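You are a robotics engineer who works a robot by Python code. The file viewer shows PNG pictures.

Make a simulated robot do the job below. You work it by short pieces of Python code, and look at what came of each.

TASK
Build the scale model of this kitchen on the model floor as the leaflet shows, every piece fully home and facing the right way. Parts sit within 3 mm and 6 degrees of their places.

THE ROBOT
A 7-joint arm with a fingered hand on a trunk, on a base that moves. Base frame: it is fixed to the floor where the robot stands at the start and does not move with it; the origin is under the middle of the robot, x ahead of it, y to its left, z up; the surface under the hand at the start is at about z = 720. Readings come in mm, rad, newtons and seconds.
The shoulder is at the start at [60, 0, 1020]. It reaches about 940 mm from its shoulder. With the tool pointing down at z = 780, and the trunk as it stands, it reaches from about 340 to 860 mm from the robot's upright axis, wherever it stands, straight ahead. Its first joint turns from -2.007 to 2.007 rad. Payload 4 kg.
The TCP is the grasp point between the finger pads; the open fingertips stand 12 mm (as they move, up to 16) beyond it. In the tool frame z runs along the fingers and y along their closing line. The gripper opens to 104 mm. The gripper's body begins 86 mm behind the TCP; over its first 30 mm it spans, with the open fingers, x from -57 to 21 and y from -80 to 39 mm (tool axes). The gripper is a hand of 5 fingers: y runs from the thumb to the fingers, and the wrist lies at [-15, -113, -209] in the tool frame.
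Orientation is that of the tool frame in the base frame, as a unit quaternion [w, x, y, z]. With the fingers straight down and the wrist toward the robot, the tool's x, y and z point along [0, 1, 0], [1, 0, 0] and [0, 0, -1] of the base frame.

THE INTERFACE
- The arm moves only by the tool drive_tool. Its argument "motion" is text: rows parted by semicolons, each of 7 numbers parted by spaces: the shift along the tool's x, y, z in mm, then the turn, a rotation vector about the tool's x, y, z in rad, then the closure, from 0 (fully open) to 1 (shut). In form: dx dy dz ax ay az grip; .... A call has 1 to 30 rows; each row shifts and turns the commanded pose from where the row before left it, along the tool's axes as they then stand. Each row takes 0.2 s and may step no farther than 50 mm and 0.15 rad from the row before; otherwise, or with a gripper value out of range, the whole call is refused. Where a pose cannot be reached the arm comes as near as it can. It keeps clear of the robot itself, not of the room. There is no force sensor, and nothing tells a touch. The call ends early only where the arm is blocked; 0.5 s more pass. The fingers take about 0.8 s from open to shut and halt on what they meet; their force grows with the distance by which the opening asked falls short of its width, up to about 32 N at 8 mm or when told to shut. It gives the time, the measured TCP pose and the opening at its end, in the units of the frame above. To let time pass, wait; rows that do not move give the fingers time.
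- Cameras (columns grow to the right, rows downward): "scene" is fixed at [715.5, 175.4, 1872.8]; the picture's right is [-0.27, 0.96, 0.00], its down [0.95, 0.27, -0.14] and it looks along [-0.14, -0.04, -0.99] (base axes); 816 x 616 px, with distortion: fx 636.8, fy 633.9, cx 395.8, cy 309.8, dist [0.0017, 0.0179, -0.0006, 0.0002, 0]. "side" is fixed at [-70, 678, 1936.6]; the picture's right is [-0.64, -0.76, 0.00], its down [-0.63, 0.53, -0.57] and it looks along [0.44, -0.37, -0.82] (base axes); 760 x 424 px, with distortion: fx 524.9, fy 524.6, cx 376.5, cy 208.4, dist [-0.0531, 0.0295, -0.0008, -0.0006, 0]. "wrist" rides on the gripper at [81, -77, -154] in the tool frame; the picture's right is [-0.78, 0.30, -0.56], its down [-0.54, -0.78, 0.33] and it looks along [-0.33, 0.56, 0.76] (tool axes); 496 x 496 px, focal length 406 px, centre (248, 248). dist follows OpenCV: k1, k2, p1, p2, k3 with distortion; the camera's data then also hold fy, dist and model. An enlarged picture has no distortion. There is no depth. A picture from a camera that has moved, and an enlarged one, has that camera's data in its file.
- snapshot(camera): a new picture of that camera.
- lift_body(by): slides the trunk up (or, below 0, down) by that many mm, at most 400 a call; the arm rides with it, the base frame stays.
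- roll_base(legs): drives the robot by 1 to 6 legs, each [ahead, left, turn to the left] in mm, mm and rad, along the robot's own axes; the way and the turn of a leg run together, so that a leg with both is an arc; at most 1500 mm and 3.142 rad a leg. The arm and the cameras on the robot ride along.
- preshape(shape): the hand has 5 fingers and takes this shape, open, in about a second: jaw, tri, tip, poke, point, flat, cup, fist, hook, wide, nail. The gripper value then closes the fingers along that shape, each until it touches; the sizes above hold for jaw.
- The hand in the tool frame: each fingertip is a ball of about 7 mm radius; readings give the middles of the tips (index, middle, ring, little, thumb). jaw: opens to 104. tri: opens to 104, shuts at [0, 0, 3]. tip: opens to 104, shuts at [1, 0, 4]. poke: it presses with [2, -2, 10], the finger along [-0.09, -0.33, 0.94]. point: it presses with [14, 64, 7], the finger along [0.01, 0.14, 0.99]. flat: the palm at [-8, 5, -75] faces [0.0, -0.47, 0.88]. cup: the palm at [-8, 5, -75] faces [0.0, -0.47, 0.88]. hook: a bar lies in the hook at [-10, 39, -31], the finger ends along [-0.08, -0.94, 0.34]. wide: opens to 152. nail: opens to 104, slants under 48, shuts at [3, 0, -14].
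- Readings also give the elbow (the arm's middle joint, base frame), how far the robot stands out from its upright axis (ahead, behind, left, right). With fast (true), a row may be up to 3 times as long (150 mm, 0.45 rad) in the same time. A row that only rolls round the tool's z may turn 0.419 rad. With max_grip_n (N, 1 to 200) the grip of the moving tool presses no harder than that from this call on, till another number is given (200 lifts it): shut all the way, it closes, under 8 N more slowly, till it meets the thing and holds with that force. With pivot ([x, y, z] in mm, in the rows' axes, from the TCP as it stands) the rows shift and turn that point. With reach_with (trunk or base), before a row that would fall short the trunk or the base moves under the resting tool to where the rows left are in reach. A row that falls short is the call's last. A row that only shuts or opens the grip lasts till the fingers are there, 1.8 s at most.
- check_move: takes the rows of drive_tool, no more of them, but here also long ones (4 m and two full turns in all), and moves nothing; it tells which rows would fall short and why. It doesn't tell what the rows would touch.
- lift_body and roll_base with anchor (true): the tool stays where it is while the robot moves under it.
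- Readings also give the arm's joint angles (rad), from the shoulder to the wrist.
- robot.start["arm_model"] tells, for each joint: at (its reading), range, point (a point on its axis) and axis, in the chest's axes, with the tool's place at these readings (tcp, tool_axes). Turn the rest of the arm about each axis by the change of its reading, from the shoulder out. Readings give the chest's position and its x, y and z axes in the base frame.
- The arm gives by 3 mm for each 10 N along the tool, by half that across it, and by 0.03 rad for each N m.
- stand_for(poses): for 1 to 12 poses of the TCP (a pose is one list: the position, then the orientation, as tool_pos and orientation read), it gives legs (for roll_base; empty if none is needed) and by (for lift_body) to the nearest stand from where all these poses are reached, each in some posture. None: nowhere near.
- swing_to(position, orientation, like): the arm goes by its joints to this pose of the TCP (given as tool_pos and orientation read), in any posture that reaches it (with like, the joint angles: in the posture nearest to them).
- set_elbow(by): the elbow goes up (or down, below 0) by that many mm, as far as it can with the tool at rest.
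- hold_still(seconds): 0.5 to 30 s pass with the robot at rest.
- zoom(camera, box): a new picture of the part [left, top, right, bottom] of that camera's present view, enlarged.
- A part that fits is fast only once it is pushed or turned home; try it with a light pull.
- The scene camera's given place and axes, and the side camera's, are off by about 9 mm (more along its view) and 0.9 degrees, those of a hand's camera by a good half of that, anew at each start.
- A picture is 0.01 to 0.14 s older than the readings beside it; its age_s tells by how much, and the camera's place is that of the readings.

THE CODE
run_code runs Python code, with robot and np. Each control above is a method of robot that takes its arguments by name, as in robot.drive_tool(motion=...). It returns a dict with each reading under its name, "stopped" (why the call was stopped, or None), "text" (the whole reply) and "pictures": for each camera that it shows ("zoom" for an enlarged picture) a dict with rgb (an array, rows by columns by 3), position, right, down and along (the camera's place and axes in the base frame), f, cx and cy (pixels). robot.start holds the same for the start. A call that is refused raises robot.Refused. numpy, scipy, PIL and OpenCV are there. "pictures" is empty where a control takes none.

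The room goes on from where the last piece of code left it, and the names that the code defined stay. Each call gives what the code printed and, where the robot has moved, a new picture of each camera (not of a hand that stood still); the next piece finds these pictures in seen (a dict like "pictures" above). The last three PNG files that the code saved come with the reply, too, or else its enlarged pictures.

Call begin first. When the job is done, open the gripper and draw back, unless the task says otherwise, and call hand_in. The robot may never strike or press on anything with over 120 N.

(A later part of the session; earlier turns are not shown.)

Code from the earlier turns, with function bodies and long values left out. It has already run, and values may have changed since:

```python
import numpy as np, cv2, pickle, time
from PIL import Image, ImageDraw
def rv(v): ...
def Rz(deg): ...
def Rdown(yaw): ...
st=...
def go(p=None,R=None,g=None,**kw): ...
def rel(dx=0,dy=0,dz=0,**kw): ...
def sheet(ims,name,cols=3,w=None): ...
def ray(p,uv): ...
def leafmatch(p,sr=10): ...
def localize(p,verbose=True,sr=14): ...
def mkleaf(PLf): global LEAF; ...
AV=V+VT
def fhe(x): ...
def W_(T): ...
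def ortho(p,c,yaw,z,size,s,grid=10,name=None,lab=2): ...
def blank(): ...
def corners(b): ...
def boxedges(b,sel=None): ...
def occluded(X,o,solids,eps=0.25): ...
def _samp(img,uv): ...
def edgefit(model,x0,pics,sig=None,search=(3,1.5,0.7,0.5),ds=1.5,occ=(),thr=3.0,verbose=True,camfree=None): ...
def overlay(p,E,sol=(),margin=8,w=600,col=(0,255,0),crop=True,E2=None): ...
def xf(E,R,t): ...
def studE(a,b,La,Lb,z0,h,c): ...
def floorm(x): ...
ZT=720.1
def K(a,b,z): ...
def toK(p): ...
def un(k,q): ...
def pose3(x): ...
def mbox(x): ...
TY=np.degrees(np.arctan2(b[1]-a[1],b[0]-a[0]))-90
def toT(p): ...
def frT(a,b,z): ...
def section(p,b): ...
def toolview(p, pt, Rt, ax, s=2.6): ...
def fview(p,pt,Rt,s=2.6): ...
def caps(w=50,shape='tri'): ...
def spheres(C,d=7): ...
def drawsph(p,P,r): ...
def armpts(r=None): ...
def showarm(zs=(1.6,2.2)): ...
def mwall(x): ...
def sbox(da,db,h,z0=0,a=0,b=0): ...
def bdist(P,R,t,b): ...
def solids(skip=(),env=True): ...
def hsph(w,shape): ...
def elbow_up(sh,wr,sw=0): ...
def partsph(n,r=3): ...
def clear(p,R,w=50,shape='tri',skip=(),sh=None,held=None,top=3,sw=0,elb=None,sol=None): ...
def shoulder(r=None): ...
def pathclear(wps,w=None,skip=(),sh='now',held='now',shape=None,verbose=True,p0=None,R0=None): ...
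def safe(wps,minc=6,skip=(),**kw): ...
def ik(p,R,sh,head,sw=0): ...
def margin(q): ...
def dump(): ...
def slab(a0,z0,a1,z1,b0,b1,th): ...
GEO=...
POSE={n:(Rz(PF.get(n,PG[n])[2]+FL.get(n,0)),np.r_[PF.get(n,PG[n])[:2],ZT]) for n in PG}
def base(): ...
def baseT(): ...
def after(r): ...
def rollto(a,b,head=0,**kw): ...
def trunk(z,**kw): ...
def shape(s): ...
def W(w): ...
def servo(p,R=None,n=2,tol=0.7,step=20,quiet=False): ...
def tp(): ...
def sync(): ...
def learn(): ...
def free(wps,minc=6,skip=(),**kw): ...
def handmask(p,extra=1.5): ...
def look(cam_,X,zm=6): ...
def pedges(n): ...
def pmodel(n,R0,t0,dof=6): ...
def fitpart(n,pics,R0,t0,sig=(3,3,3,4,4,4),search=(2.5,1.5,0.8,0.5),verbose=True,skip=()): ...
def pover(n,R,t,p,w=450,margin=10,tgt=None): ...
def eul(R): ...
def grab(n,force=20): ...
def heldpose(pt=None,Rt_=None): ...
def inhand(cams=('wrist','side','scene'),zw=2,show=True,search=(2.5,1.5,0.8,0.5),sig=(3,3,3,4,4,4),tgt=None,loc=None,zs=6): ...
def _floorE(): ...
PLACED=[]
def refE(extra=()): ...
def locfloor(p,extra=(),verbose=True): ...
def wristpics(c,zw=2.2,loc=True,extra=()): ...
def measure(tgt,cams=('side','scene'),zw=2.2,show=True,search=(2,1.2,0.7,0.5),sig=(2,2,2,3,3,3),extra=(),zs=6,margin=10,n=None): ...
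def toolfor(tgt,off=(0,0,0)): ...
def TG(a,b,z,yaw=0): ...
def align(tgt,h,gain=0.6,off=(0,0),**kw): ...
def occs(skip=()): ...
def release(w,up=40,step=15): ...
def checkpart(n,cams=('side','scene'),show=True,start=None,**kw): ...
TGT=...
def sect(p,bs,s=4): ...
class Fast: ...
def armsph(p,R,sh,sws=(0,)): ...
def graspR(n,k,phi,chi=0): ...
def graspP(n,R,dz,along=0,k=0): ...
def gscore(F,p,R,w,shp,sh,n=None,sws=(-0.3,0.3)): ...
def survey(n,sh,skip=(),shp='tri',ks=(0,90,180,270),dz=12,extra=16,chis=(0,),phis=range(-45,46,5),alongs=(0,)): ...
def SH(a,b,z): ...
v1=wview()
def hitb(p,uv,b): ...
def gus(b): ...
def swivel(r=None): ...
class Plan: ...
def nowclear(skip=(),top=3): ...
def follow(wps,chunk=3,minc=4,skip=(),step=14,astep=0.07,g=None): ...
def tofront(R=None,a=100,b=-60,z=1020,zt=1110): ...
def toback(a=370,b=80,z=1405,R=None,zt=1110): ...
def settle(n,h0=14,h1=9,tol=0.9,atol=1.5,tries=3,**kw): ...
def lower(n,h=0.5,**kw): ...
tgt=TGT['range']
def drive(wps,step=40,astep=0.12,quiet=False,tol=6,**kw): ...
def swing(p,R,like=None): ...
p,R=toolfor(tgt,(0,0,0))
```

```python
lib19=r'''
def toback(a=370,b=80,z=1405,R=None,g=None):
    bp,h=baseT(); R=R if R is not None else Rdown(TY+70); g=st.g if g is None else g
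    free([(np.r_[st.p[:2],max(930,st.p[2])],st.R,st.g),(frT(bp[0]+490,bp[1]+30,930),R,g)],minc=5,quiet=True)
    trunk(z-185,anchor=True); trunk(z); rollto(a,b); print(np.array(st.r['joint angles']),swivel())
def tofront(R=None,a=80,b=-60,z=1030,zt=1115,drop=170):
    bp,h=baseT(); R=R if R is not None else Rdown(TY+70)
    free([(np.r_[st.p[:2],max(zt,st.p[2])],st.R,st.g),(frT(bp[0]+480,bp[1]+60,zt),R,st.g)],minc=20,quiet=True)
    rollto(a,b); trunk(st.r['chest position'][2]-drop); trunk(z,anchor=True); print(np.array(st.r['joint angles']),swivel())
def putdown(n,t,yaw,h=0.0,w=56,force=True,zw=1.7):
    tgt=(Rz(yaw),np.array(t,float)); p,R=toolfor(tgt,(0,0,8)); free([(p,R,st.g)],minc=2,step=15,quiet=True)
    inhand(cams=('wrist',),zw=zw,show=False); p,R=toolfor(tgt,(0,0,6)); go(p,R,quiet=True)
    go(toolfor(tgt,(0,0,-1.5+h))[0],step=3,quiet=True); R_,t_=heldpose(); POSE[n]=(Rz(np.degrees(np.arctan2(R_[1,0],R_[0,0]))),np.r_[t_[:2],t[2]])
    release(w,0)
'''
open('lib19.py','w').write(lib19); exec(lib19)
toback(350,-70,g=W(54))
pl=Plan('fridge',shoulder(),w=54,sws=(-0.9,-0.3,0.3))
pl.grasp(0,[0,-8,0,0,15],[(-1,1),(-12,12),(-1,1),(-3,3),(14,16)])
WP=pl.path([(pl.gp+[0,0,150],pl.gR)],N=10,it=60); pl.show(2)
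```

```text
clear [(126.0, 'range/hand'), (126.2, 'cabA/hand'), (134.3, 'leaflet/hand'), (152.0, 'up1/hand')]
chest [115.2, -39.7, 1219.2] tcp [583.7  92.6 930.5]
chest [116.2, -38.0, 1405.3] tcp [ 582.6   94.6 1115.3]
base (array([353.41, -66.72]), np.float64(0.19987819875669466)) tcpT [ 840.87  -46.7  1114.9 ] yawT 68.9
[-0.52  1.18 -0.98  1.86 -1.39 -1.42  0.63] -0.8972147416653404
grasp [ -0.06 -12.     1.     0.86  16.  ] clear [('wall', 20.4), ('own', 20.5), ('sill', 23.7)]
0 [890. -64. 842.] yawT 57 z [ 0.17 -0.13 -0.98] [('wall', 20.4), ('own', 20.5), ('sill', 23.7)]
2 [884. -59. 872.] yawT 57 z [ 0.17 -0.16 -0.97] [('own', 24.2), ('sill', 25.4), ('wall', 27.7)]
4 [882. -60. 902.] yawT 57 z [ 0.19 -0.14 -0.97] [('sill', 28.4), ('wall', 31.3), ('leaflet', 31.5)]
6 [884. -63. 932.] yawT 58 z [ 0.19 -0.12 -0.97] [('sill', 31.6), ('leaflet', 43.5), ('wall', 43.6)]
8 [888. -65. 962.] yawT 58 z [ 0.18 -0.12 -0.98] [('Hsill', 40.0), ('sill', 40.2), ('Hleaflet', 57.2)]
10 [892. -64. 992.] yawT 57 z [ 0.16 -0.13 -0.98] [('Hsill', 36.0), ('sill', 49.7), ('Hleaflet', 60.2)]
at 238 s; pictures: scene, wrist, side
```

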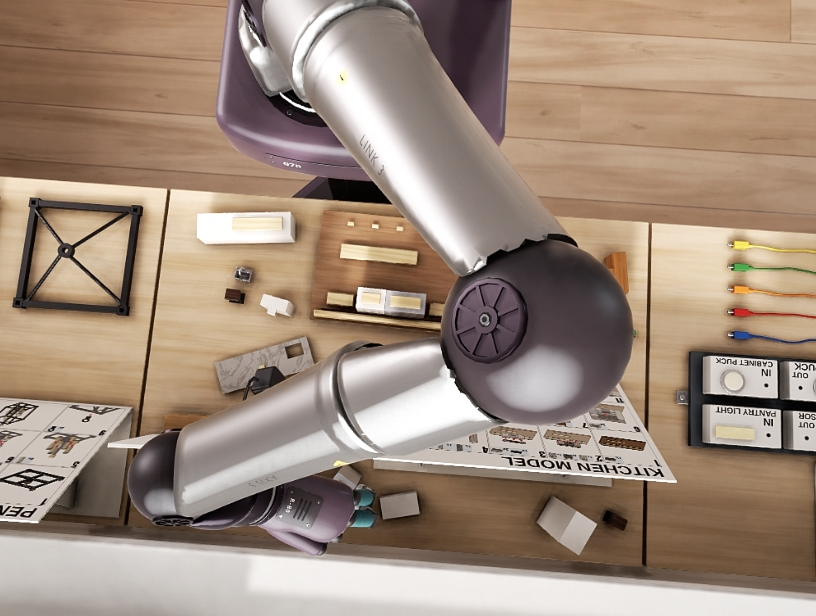

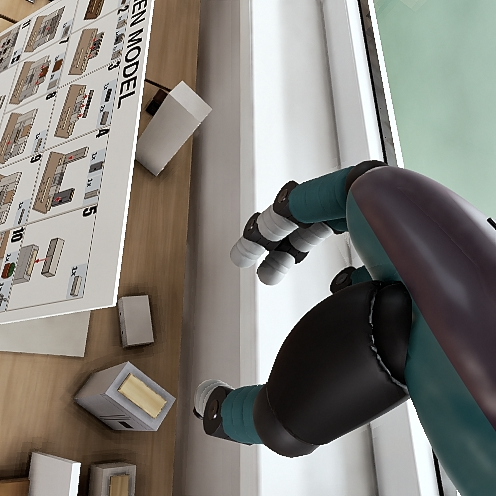

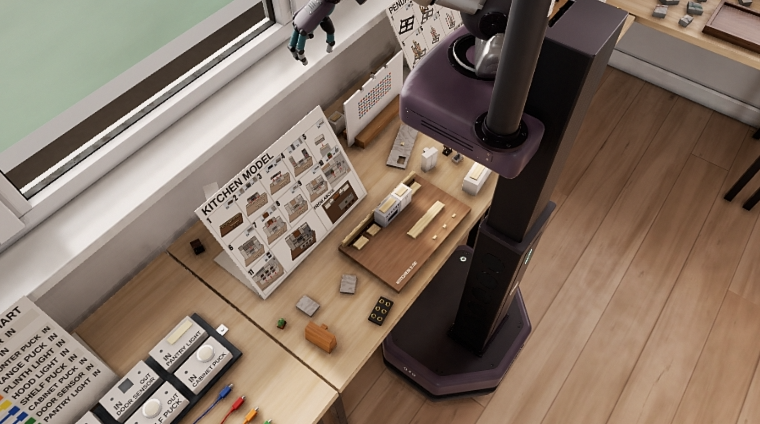

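```python
free([(WP[-1][0]+[0,0,60],WP[-1][1],W(54))],minc=20,quiet=True)
follow(WP[::-1],chunk=4,skip=('fridge',))
grab('fridge',18); follow(WP[1:3],chunk=2); inhand(cams=('wrist',),zw=1.3,search=(4,2.5,1.5,0.8,0.5),sig=(3,3,3,3,3,3));
```

```text
clear [(95.3, 'leaflet/hand'), (99.1, 'sill/hand'), (120.0, 'room/hand'), (155.7, 'frame/hand')]
[886. -62. 949.] err [-0.1  2.5  2.3] 0.2 sw -0.92 w 54.1 qm 0.86 [(37.5, 'sill/hand'), (54.9, 'leaflet/hand')]
[881. -59. 886.] err [-0.7 -0.4 -0.3] 0.4 sw -0.93 w 54.1 qm 0.92 [(28.4, 'wall/hand'), (28.6, 'sill/hand')]
[890. -64. 844.] err [-0.3 -0.2  2. ] 0.4 sw -0.93 w 54.1 qm 0.92 [(20.4, 'wall/hand'), (23.5, 'sill/hand')]
grip w 29.1 [[9.7, 21.2, 3.5], [-9.1, 20.9, 5.0], [-0.3, -23.4, 2.9]]
[884. -60. 871.] err [ 0.2 -0.4 -0.6] 0.2 sw -0.93 w 28.8 qm 0.95 [(25.3, 'sill/hand'), (28.0, 'table/held')]
fit [-1.72 -0.1   0.11  0.61  1.03  0.13] sd [0.19 0.06 0.36 0.05 0.08 0.09] inl wr:207/219
in hand: shift [ 2.86 -0.47 -0.73] turn [-0.24  1.17 -0.12]
at 248 s; pictures: scene, wrist, side, a.png
```

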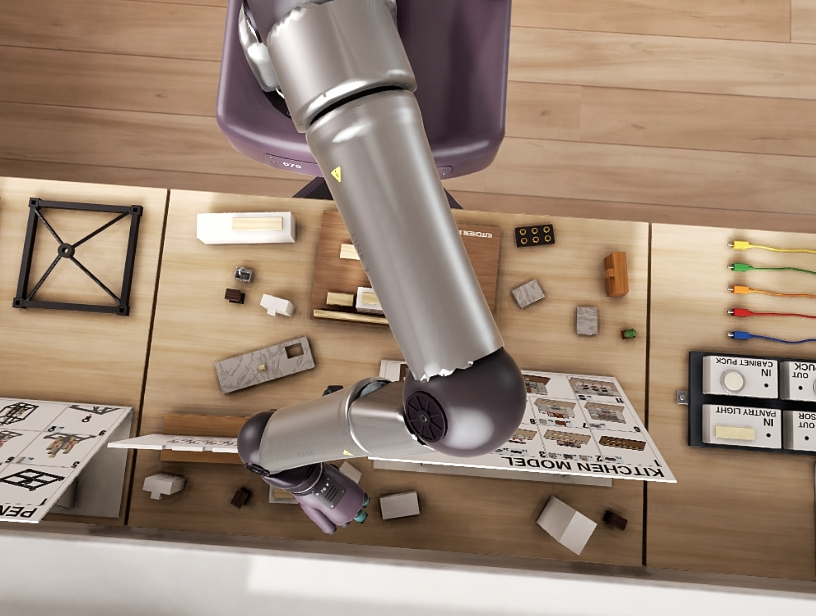

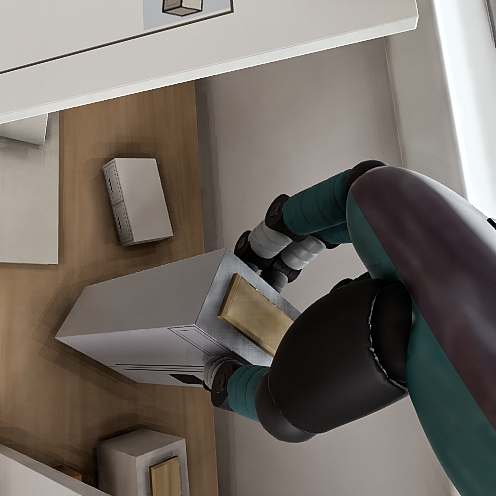

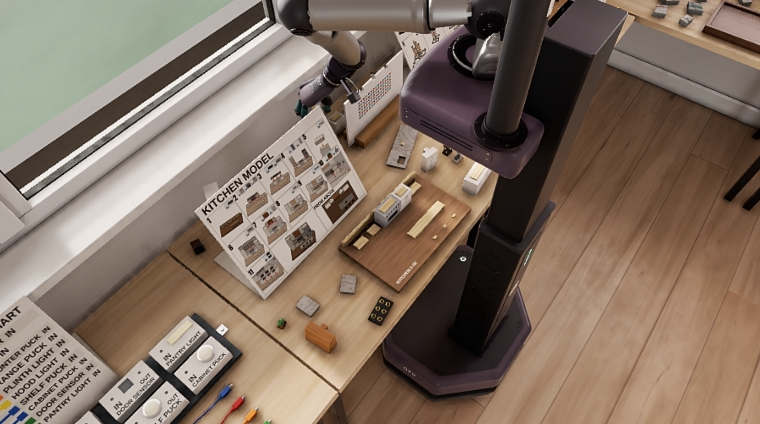

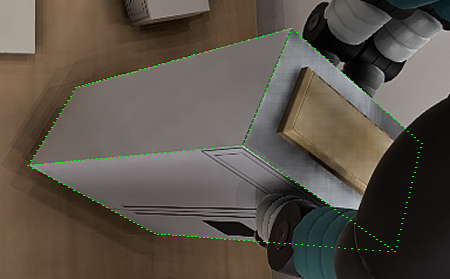

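```python
follow(WP[3:],chunk=4)
park=frT(715,-80,ZT); p,R=toolfor((Rz(TY+65),park),(0,0,0))
free([(frT(880,-75,1070),st.R,1),(np.r_[p[:2],1070],R,1),(p+[0,0,30],R,1)],minc=10,step=30)
putdown('fridge',park,TY+65,w=54)
free([(st.p+[0,0,80],st.R,st.g)],minc=2,step=15)
```

```text
[885. -64. 932.] err [ 1.2 -0.8 -0.1] 0.3 sw -0.92 w 28.8 qm 0.86 [(30.5, 'sill/hand'), (44.9, 'leaflet/hand')]
[892. -65. 992.] err [-0.6 -1.5 -0.2] 0.2 sw -0.89 w 28.8 qm 0.86 [(34.7, 'sill/held'), (56.1, 'leaflet/held')]
clear [(30.0, 'table/held'), (32.0, 'leaflet/hand'), (32.8, 'leaflet/held'), (35.3, 'sill/held')]
 t=257 pos [713.3  74.2 874. ] err [-1.02 -1.61  1.85] aerr [-0.08 -0.05  0.36] yaw 77.4 w 28.8 q [-0.36  1.75 -0.54  1.92 -0.65 -1.38 -0.16] 
clear [(8.0, 'table/held'), (24.2, 'leaflet/hand'), (40.0, 'itop/held')]
fit [-0.19 -0.27  0.28 -0.08 -0.03  0.04] sd [0.15 0.08 0.27 0.05 0.06 0.08] inl wr:186/218
in hand: shift [ 0.01 -0.39 -0.28] turn [ 0.06 -0.04 -0.05]
clear [(6.8, 'fridge/hand'), (16.5, 'leaflet/hand'), (74.1, 'wall/hand')]
 t=263 pos [714.7  75.6 919.6] err [ 0.16 -0.4  -0.77] aerr [-0.21  0.03 -0.09] yaw 76.9 w 54.1 q [-0.39  1.65 -0.58  2.03 -0.68 -1.41 -0.14]
at 263 s; pictures: scene, wrist, side, 485_zoom.png
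```

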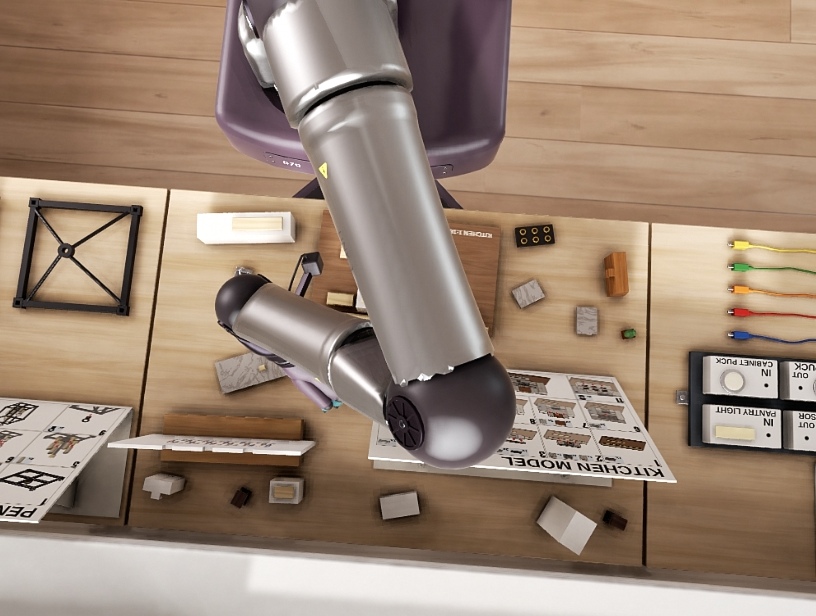

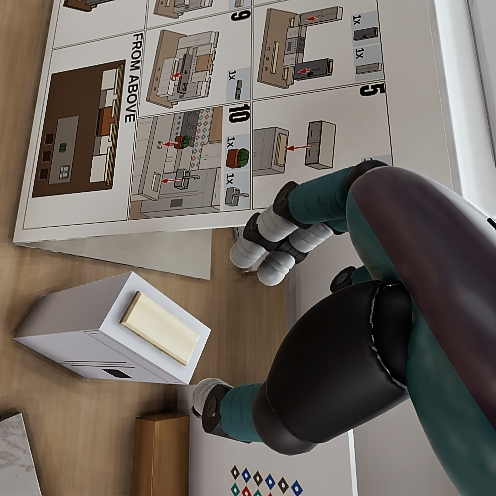

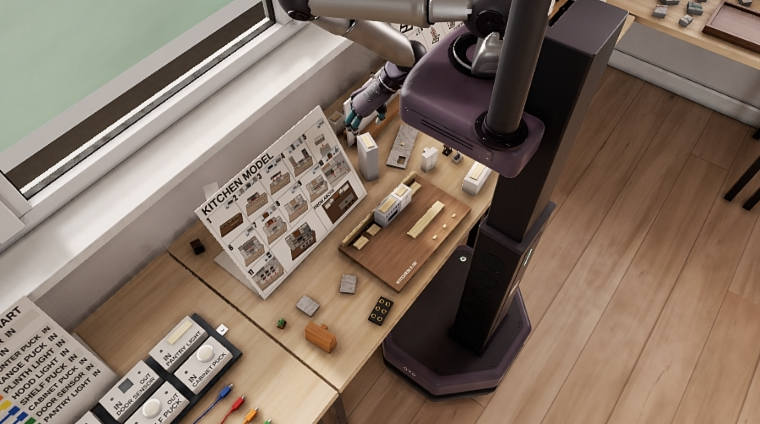

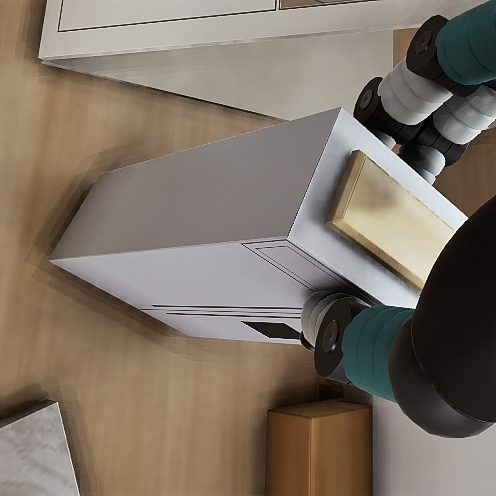

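```python
pl=Plan('cabB',shoulder(),w=66,sws=(-1.0,-0.5,0))
pl.grasp(270,[0,-5,4,0,12],[(-2,2),(-20,20),(-6,6),(-3,3),(11,14)])
WP=pl.path([(pl.gp+frT(-5,0,80),pl.gR),(pl.gp+frT(-10,0,250),pl.gR)],N=16,it=100); pl.show(2)
print([clear(p,R,66,'tri',sol=[s for s in solids() if s[0]=='cabB'])[0][0] for p,R in WP[:4]])
if min(pl.dists(p,R,pl.Qh).min() for p,R in WP[1:])>9:
    free([(st.p+[0,0,140],st.R,W(66)),(WP[-1][0]+[0,0,50],WP[-1][1],W(66))],minc=12,quiet=True)
    follow(WP[::-1],chunk=3,skip=('cabB',))
    wp=look('wrist',POSE['cabB'][1]+[0,0,25],1.5); sheet([pover('cabB',*POSE['cabB'],wp,margin=25)],'a.png')
```

```text
grasp [-2.   -4.62  6.    3.   11.  ] clear [('wall', 15.2), ('sill', 17.5), ('own', 19.4)]
0 [ 902. -158.  764.] yawT 90 z [ 0.08 -0.1  -0.99] [('wall', 15.2), ('sill', 17.5), ('own', 19.4)]
2 [ 896. -156.  795.] yawT 90 z [ 0.14 -0.1  -0.99] [('Hrack', 25.7), ('own', 27.7), ('sill', 28.1)]
4 [ 892. -156.  827.] yawT 90 z [ 0.14 -0.1  -0.98] [('wall', 25.1), ('sill', 25.6), ('Hrack', 40.8)]
6 [ 887. -158.  858.] yawT 91 z [ 0.13 -0.1  -0.99] [('wall', 29.7), ('sill', 29.9), ('Hwall', 44.3)]
8 [ 884. -158.  889.] yawT 91 z [ 0.12 -0.1  -0.99] [('sill', 32.2), ('wall', 34.3), ('Hwall', 41.1)]
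10 [ 886. -158.  920.] yawT 91 z [ 0.11 -0.1  -0.99] [('sill', 30.3), ('wall', 40.2), ('Hwall', 43.3)]
12 [ 890. -158.  952.] yawT 90 z [ 0.09 -0.1  -0.99] [('sill', 38.0), ('Hwall', 47.6), ('Hsill', 52.7)]
14 [ 892. -158.  983.] yawT 90 z [ 0.08 -0.1  -0.99] [('Hsill', 50.6), ('sill', 57.3), ('Hwall', 62.6)]
16 [ 893. -158. 1014.] yawT 90 z [ 0.08 -0.1  -0.99] [('Hsill', 54.5), ('sill', 73.8), ('Hroom', 85.0)]
[7.4, 9.1, 15.7, 27.7]
clear [(38.0, 'leaflet/hand'), (63.4, 'fridge/hand'), (96.8, 'wall/hand'), (103.9, 'strut/hand')]
[ 891. -159.  985.] err [-0.9 -1.6  1.7] 0.2 sw -1.08 w 65.4 qm 0.57 [(59.1, 'sill/hand'), (82.4, 'wall/hand')]
[ 887. -160.  935.] err [ 0.1 -2.2 -0.7] 0.3 sw -1.07 w 65.4 qm 0.63 [(31.6, 'sill/hand'), (46.4, 'wall/hand')]
[ 885. -159.  891.] err [ 0.6 -0.8  1.5] 0.3 sw -1.06 w 65.4 qm 0.69 [(31.6, 'sill/hand'), (34.9, 'wall/hand')]
[ 890. -157.  844.] err [ 0.2 -0.2  2. ] 0.1 sw -1.05 w 65.4 qm 0.76 [(27.4, 'sill/hand'), (27.8, 'wall/hand')]
[ 896. -157.  796.] err [ 0.3 -1.2  0.9] 0.1 sw -1.04 w 65.4 qm 0.73 [(27.6, 'sill/hand'), (29.0, 'wall/hand')]
[ 902. -159.  765.] err [ 0.3 -1.2  0.9] 0.3 sw -0.58 w 65.4 qm 0.55 [(15.7, 'wall/hand'), (18.1, 'sill/hand')]
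at 277 s; pictures: scene, wrist, side, a.png
```

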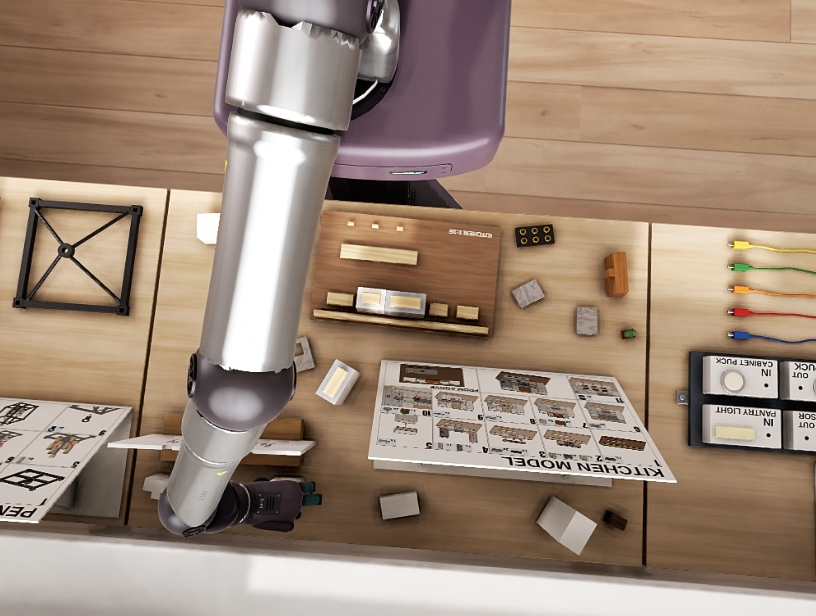

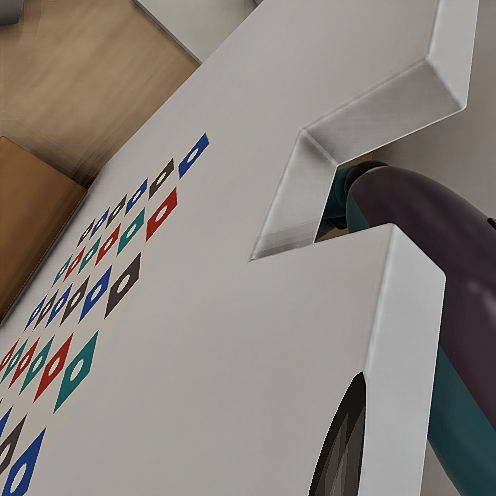

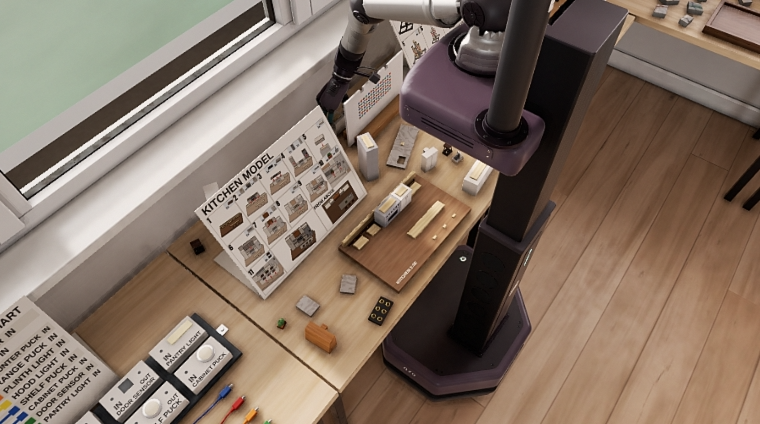

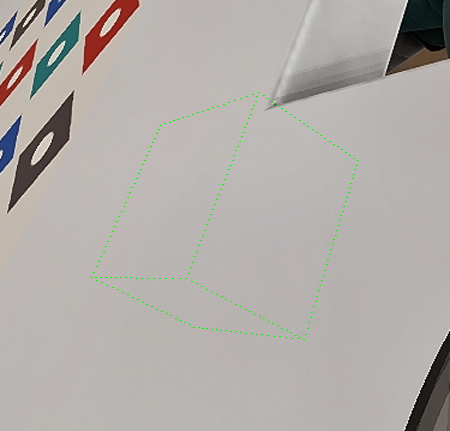

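```python
grab('cabB',15)
if 40<st.r['gripper_width']<50:
    follow(WP[1:9],chunk=2); inhand(cams=('wrist',),zw=1.6,search=(4,2.5,1.5,0.8,0.5),sig=(4,4,4,6,6,6))
    if edgefit.inl[0]>0.6: follow(WP[9:],chunk=4)
```

```text
grip w 44.1 [[9.0, 28.7, 4.2], [-8.5, 29.5, 4.6], [-0.2, -30.0, 2.9]]
[ 896. -155.  794.] err [-0.3  0.5 -1.2] 0.3 sw -0.54 w 42.8 qm 0.81 [(22.1, 'rack/held'), (28.5, 'table/held')]
[ 890. -157.  827.] err [-1.5 -1.   0.2] 0.3 sw -0.53 w 43.0 qm 0.94 [(23.3, 'wall/hand'), (27.4, 'sill/hand')]
[ 885. -156.  857.] err [-1.6  1.2 -0.8] 0.2 sw -0.53 w 43.0 qm 1.01 [(28.0, 'wall/hand'), (31.6, 'sill/hand')]
[ 885. -159.  887.] err [ 0.6 -0.3 -1.8] 0.3 sw -0.52 w 43.0 qm 0.99 [(31.5, 'sill/hand'), (34.2, 'wall/hand')]
fit [-0.89 -2.17  0.94 -1.05  0.47 -1.39] sd [0.1  0.1  0.24 0.13 0.1  0.11] inl wr:151/155
in hand: shift [ 1.59 -2.41 -0.88] turn [1.06 0.83 1.19]
[ 890. -159.  951.] err [ 0.4 -0.5 -0.7] 0.1 sw -0.54 w 43.0 qm 0.93 [(37.3, 'sill/hand'), (43.0, 'wall/held')]
[ 894. -158. 1013.] err [ 1.4  0.2 -1. ] 0.2 sw -0.54 w 42.6 qm 0.87 [(52.2, 'sill/held'), (81.7, 'wall/held')]
at 288 s; pictures: scene, wrist, side, a.png
```

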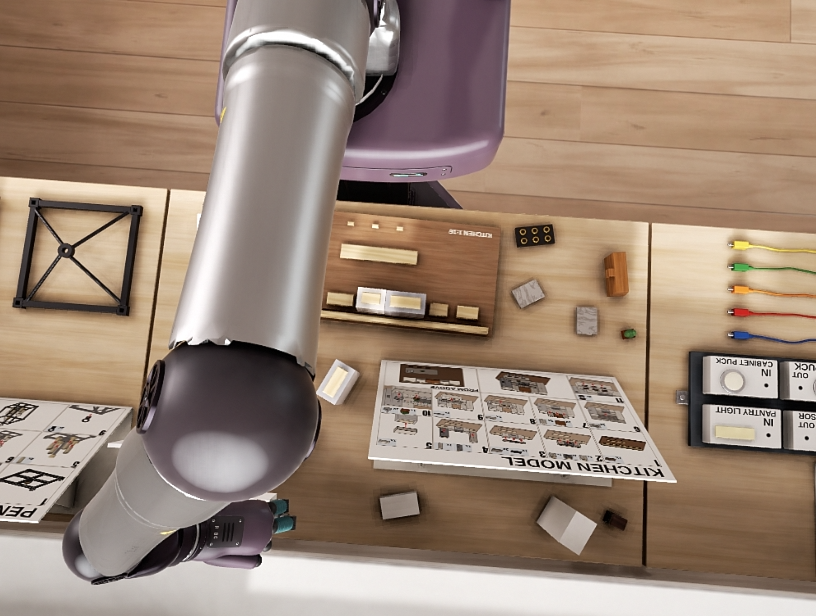

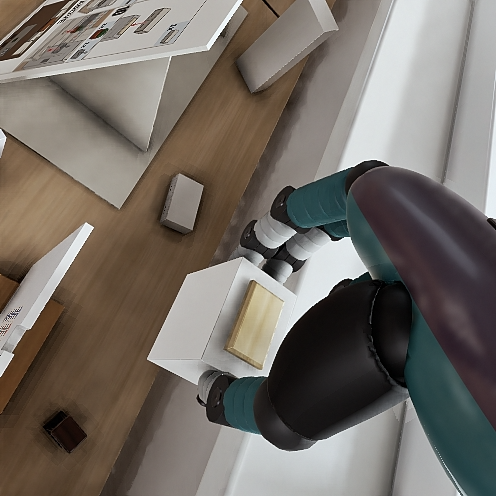

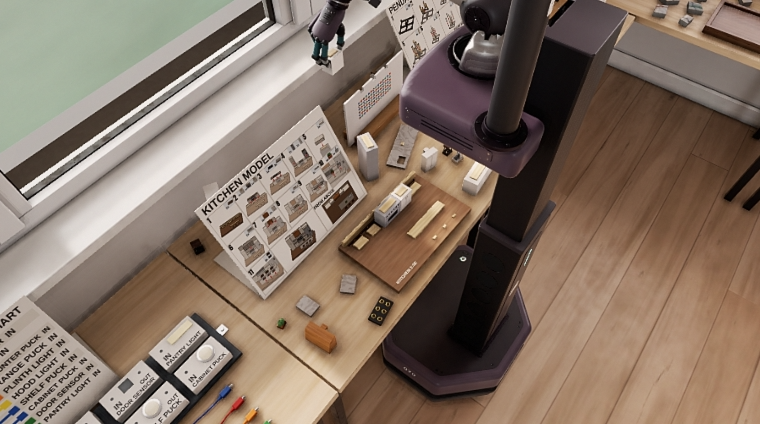

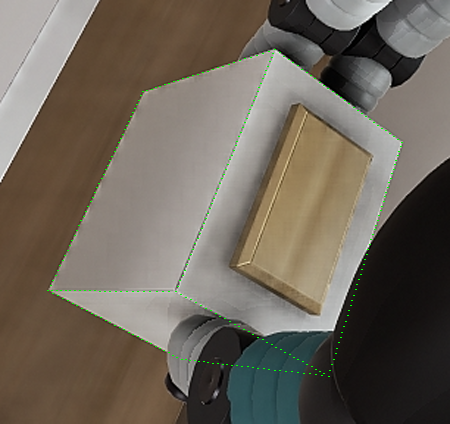

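```python
tofront(a=60,b=-40)
park=K(-75,85,0); p,R=toolfor((Rz(TY+105),park),(0,0,0))
free([(p+[0,0,120],R,1),(p+[0,0,30],R,1)],minc=10,step=30)
putdown('cabB',park,TY+105,w=66)
free([(st.p+[0,0,70],st.R,st.g)],minc=2,step=15,quiet=True)
free([(st.p+[0,0,20],Rdown(TY+105),W(56))],minc=8)
measure((Rz(TY+105),park),n='cabB',zw=2.5)
```

```text
clear [(57.0, 'sill/held'), (83.2, 'leaflet/held'), (87.0, 'room/held'), (88.2, 'wall/held')]
base (array([ 57.59, -40.86]), np.float64(0.08528663973052986)) tcpT [ 538.54   22.35 1113.1 ] yawT 70.1
chest [63.8, -29.6, 1235.4] tcp [519.  136.2 946.3]
chest [63.0, -28.9, 1030.0] tcp [519.1 136.4 946. ]
[-0.47  0.42 -0.73  1.86 -2.08 -1.14  1.15] -0.289937232263517
clear [(30.0, 'floor/held'), (48.0, 'table/held'), (50.1, 'range/held'), (105.8, 'cabA/held')]
 t=303 pos [458.9 215.6 809.2] err [-1.76 -0.64 -2.9 ] aerr [-0.08  0.12 -0.17] yaw 26.1 w 42.6 q [-0.66  0.48 -0.24  2.2  -2.15  0.11  2.33] 
clear [(8.0, 'floor/held'), (26.0, 'table/held'), (35.9, 'range/hand')]
fit [ 0.01 -0.16 -0.2  -0.08  0.61 -0.12] sd [0.12 0.08 0.23 0.11 0.13 0.12] inl wr:142/153
in hand: shift [-0.04 -0.31  0.24] turn [0.59 0.21 0.04]
clear [(7.4, 'cabB/hand'), (35.4, 'range/hand'), (35.5, 'floor/hand')]
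clear [(45.9, 'cabB/hand'), (73.4, 'range/hand'), (97.5, 'floor/hand'), (119.3, 'cabA/hand')]
 t=312 pos [460.4 216.5 870.8] err [-0.01  0.37  0.23] aerr [-0.14  0.08 -0.05] yaw 117.3 w 55.8 q [-0.13  0.54 -0.02  1.82 -2.37 -1.04  0.94] 
locfloor [ 0.27  0.35 -0.07 -0.11 -0.22 -0.07] inl 0.68 of 158 sd [0.23 0.22 0.33]
fit [ 0.88 -0.65  0.37 -0.07  0.22  0.28] sd [0.02 0.03 0.07 0.07 0.07 0.06] inl wr:235/262 si:214/236 sc:81/113
cabB off (a,b,z) [ 0.93 -0.22  0.37] deg [-0.03  0.23  0.57] tool-cmd [0.93 0.24 0.17]
at 312 s; pictures: scene, wrist, side, a.png
```

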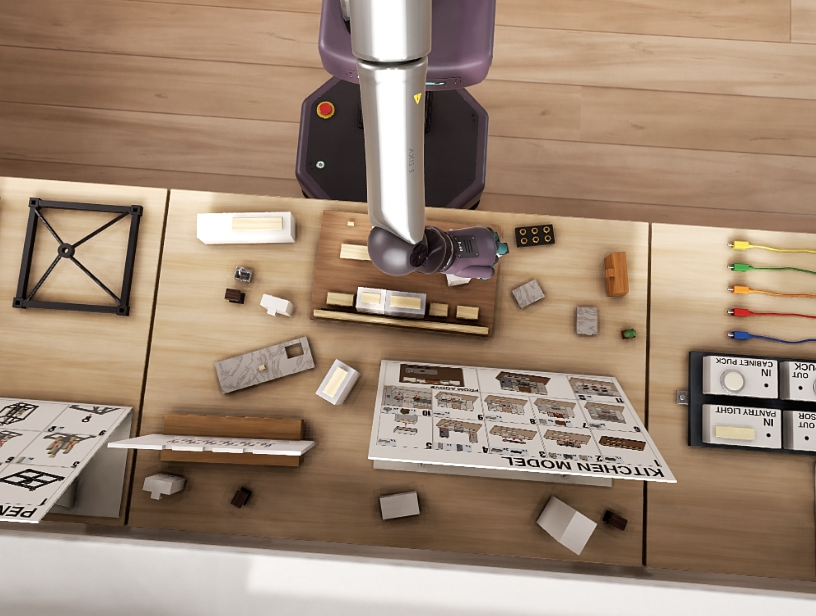

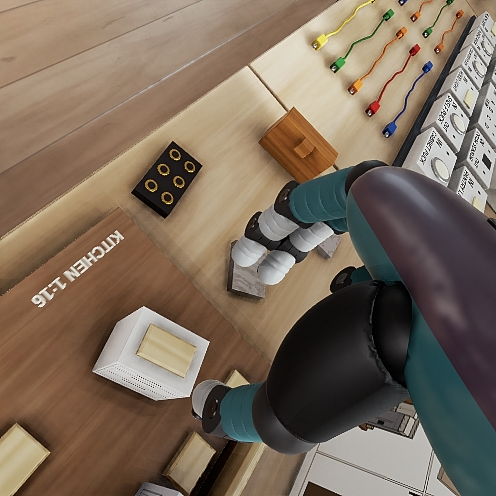

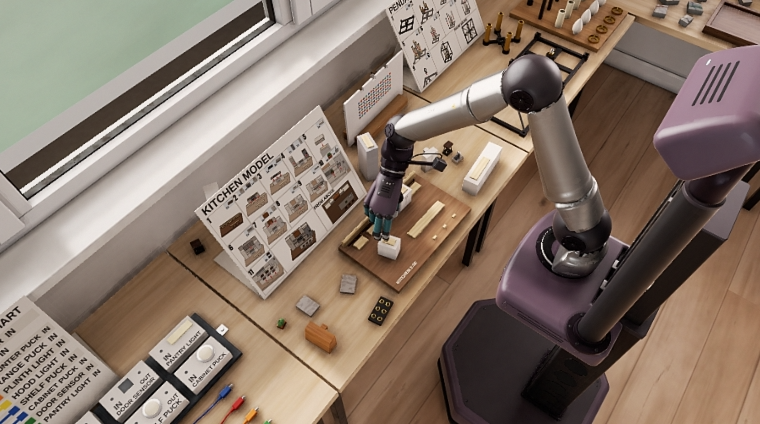

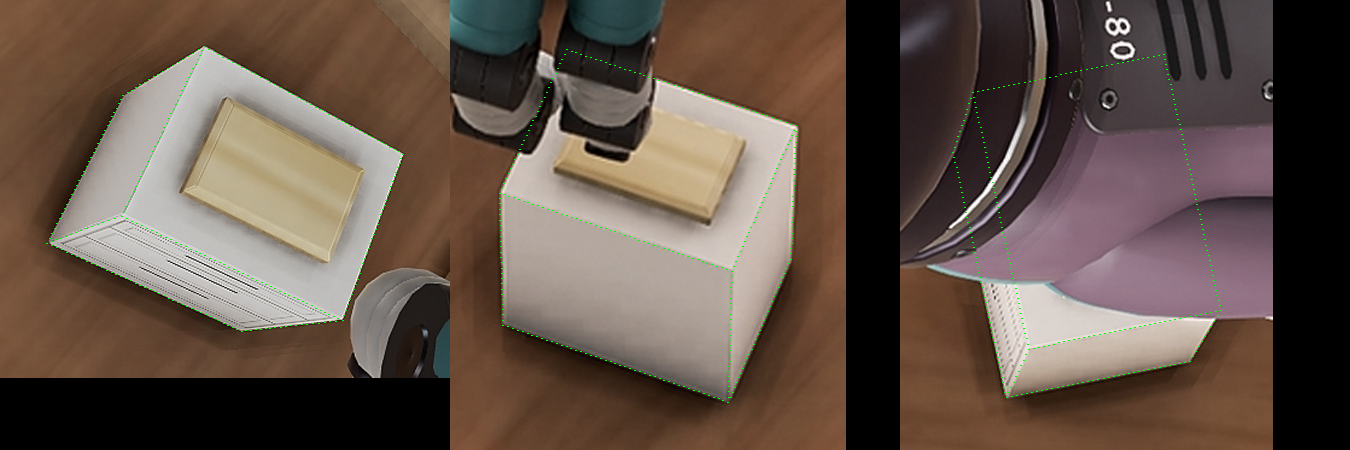

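```python
lib20=r'''
def elbowleft(target=-0.75):
    for i in range(3):
        sw=swivel()
        if sw<target+0.2: break
        A=armpts(); wr,sh=A[5],A[1]; e=elbow_up(sh,wr,target); by=min(-15,e[2]-A[3][2])
        if sw>0.15: by=min(by,-50)
        p,R,n=st.p,st.R,st.n; after(robot.set_elbow(by=float(by))); st.p,st.R,st.n=p,R,n
    print('sw %.2f'%swivel(),np.array(st.r['joint angles']))
def pick(n,k=0,phi=0,dz=11,along=0,w=None,force=15,lift=30,zw=1.7,h=50,chi=0,minc=2):
    R=graspR(n,k,phi,chi); p=graspP(n,R,dz,along,k); b=GEO[n][0]; w=w or (b[1]-b[0] if k%180==0 else b[3]-b[2])+18
    free([(p+[0,0,h],R,W(w))],minc=minc,quiet=True); free([(p+[0,0,12],R,W(w))],minc=minc,step=20,quiet=True); safe([(p,R,W(w))],minc=-1,step=8)
    grab(n,force); rel(dz=lift,step=10,quiet=True); learn()
    inhand(cams=('wrist',),zw=zw,search=(4,2.5,1.5,0.8,0.5),sig=(4,4,4,6,6,6))
def seat(n,w=52,press=3.5,up=60):
    rel(dz=-press,step=2,quiet=True); rel(dz=press-1.5,quiet=True); release(w,0); POSE[n]=TGT[n]
    if n not in PLACED: PLACED.append(n)
    free([(st.p+[0,0,up],st.R,st.g)],minc=-1,step=15,quiet=True)
'''
open('lib20.py','w').write(lib20); exec(lib20)
elbowleft(); pick('cabB')
tgt=TGT['cabB']; p,R=toolfor(tgt,(0,4,60)); 
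free([(st.p+[0,0,40],st.R,1),(p,R,1)]); measure(tgt,zw=1.7,show=False)
align(tgt,56,off=(0,3)); go(toolfor(tgt,(0,3,13))[0],step=12,quiet=True)
settle('cabB',zw=1.7,show=False)
if abs(measure.e[:2]).max()<1.3: lower('cabB',zw=1.7)
```

```text
sw -0.73 [-0.89  0.85 -1.07  1.82 -1.83 -1.54  0.64]
clear [(34.6, 'cabB/hand'), (55.3, 'range/hand'), (83.5, 'floor/hand')]
clear [(8.5, 'cabB/hand'), (40.8, 'range/hand'), (45.5, 'floor/hand')]
clear [(8.3, 'cabB/hand'), (33.5, 'floor/hand'), (36.8, 'range/hand')]
 t=317 pos [462.8 216.6 783.3] err [0.54 2.38 0.74] aerr [-0.25  0.06 -0.15] yaw 117.8 w 54.4 q [-0.81  1.04 -0.94  1.81 -1.69 -1.46  0.5 ] 
grip w 30.6 [[8.7, 20.9, 4.0], [-9.1, 21.4, 3.0], [0.1, -24.3, 2.9]]
fit [-0.95 -1.7   2.01  0.47  0.26  0.16] sd [0.05 0.23 0.46 0.15 0.1  0.16] inl wr:127/163
in hand: shift [ 1.64 -0.82 -2.  ] turn [-0.53  0.01 -0.16]
clear [(10.6, 'range/held'), (37.0, 'floor/held'), (55.6, 'table/held'), (75.2, 'cabA/held')]
 t=326 pos [541.5 205.6 842.1] err [ 0.62 -0.68  0.89] aerr [0.23 0.21 0.23] yaw 10.3 w 30.6 q [-1.23  0.93 -1.19  2.04 -1.46 -0.52  2.19] 
locfloor [0.5  0.51 1.27 0.   0.21 0.24] inl 0.73 of 226 sd [0.16 0.15 0.3 ]
fit [ 0.38 -0.04 -0.8  -0.1   0.23  0.31] sd [0.17 0.09 0.34 0.13 0.14 0.14] inl wr:119/165 si:53/116
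cabB off (a,b,z) [ 1.67  2.83 59.58] deg [0.22 0.33 0.55] tool-cmd [ 1.43 -1.13  0.26]
w 30.6 [[8.7, 20.9, 4.0], [-9.1, 21.4, 3.0], [0.1, -24.3, 2.9]]
locfloor [-0.38  0.39 -0.16 -0.26  0.32  0.84] inl 0.81 of 132 sd [0.16 0.12 0.45]
fit [-0.11  0.01 -0.01 -0.43  0.15  0.26] sd [0.18 0.1  0.38 0.12 0.14 0.12] inl wr:125/165 si:72/97
cabB off (a,b,z) [-0.33  2.44 12.99] deg [-0.27  0.12  0.32] tool-cmd [-0.2 -0.5  0. ]
w 30.6 [[8.7, 20.9, 4.0], [-9.1, 21.4, 3.0], [1.4, -24.7, 3.2]]
locfloor [-0.78 -1.1   0.14 -0.35  0.29  0.34] inl 0.85 of 127 sd [0.15 0.11 0.42]
fit [ 0.21  0.04 -0.23  0.23 -0.21  0.04] sd [0.2  0.1  0.41 0.12 0.14 0.14] inl wr:131/165 si:51/103
cabB off (a,b,z) [ 0.4  -0.34  9.42] deg [-0.05 -0.04 -0.12] tool-cmd [ 0.23 -0.25  0.65]
locfloor [-0.61  1.11 -0.77 -0.01  0.11  0.41] inl 0.87 of 117 sd [0.15 0.1  0.41]
fit [-0.18  0.07  0.6   0.29 -0.13  0.7 ] sd [0.16 0.09 0.32 0.13 0.14 0.13] inl wr:124/161 si:55/76
cabB off (a,b,z) [0.02 0.03 1.08] deg [ 0.17 -0.3   0.55] tool-cmd [ 0.02 -0.11 -0.02]
at 330 s; pictures: scene, wrist, side, a.png
```

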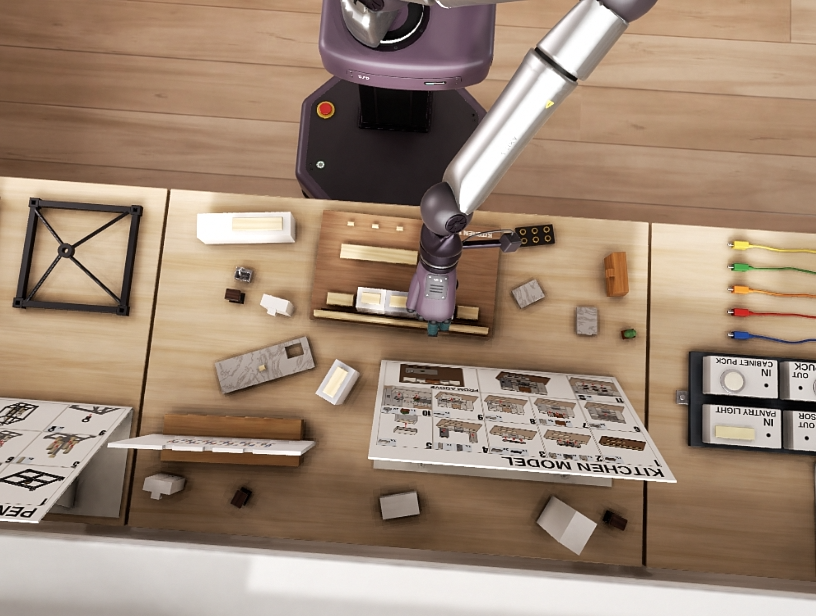

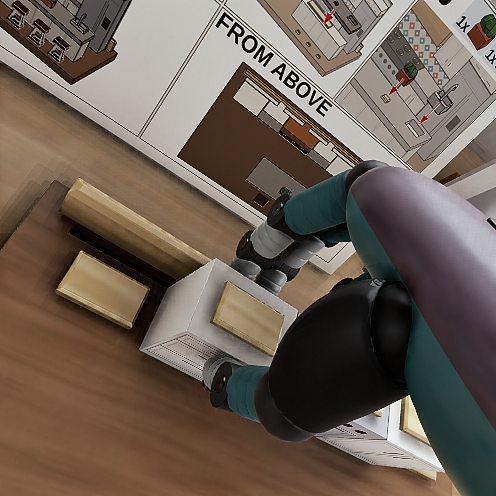

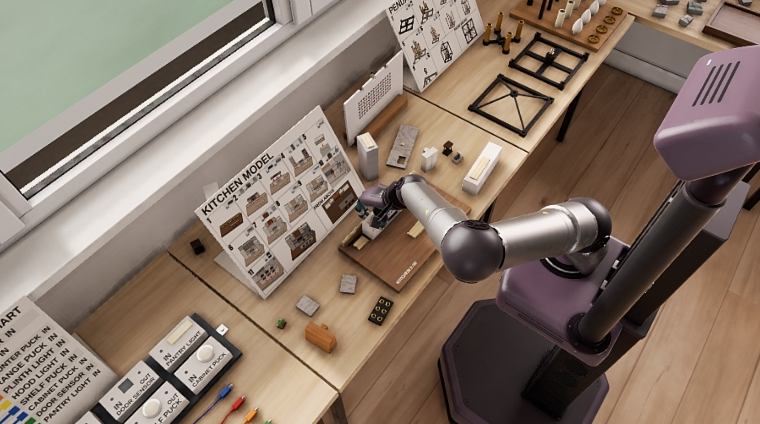

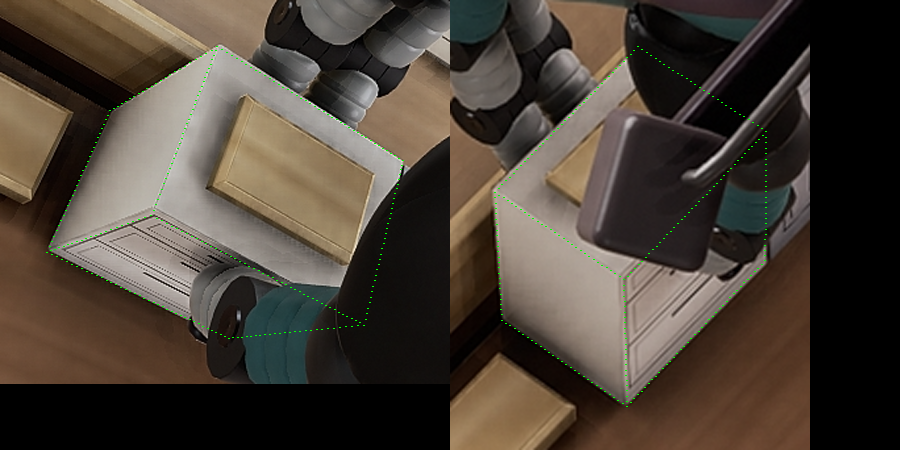

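```python
seat('cabB'); free([(st.p+[0,0,30],st.R,st.g),(frT(430,250,850),Rdown(TY+12),st.g)])
checkpart('cabB'); im=np.array(Image.open('a.png'))
A=[look('wrist',POSE['cook'][1],3)]
print(st.r['text'][-400:])
sheet([im],'a.png'); sheet(A+[overlay(v1,xf(pedges('cook'),*POSE['cook'])[:1]*0+POSE['cook'][1],w=496,margin=50),overlay(AV[4],xf(pedges('cook'),*POSE['cook'])[:1]*0+POSE['cook'][1],w=496,margin=50)],'b.png',3,400)
```

```text
clear [(6.1, 'cabB/hand'), (14.5, 'range/hand'), (15.3, 'floor/hand')]
clear [(49.3, 'cabB/hand'), (51.7, 'range/hand'), (75.4, 'floor/hand'), (110.4, 'cook/hand')]
 t=337 pos [364.5 334.3 850.1] err [-2.09 -1.87  0.1 ] aerr [ 0.1  -0.06  0.15] yaw 24.5 w 52.0 q [-1.81  0.73 -1.12  2.18 -1.85 -0.21  2.7 ] 
fit [ 0.06 -0.06  0.18  0.07  0.16 -0.59] sd [0.03 0.04 0.09 0.08 0.07 0.09] inl si:238/270 sc:166/272
cabB off [-0.02 -0.02  0.18] deg [ 0.1   0.15 -0.59]
cabB T [570.37  83.08 738.27] yaw 9.8 tilt 0.2
gles: [-1.812, 0.728, -1.117, 2.176, -1.854, -0.211, 2.697]
elbow: [18.0, 189.9, 1291.4]
joints allow a turn about the tool's z of: [0.0, 0.0]
trunk travel left (down, up): [-610.0, 380.0]
robot x, y, heading: [64.5, -27.6, 0.217]
stands out: [442.0, 276.0, 322.0, 276.0]
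chest position: [62.1, -27.8, 1031.2]
chest axes: [[0.9767, 0.2146, -0.0005], [-0.2146, 0.9767, -0.0017], [0.0001, 0.0018, 1.0]]
at 337 s; pictures: scene, wrist, side, a.png, b.png
```

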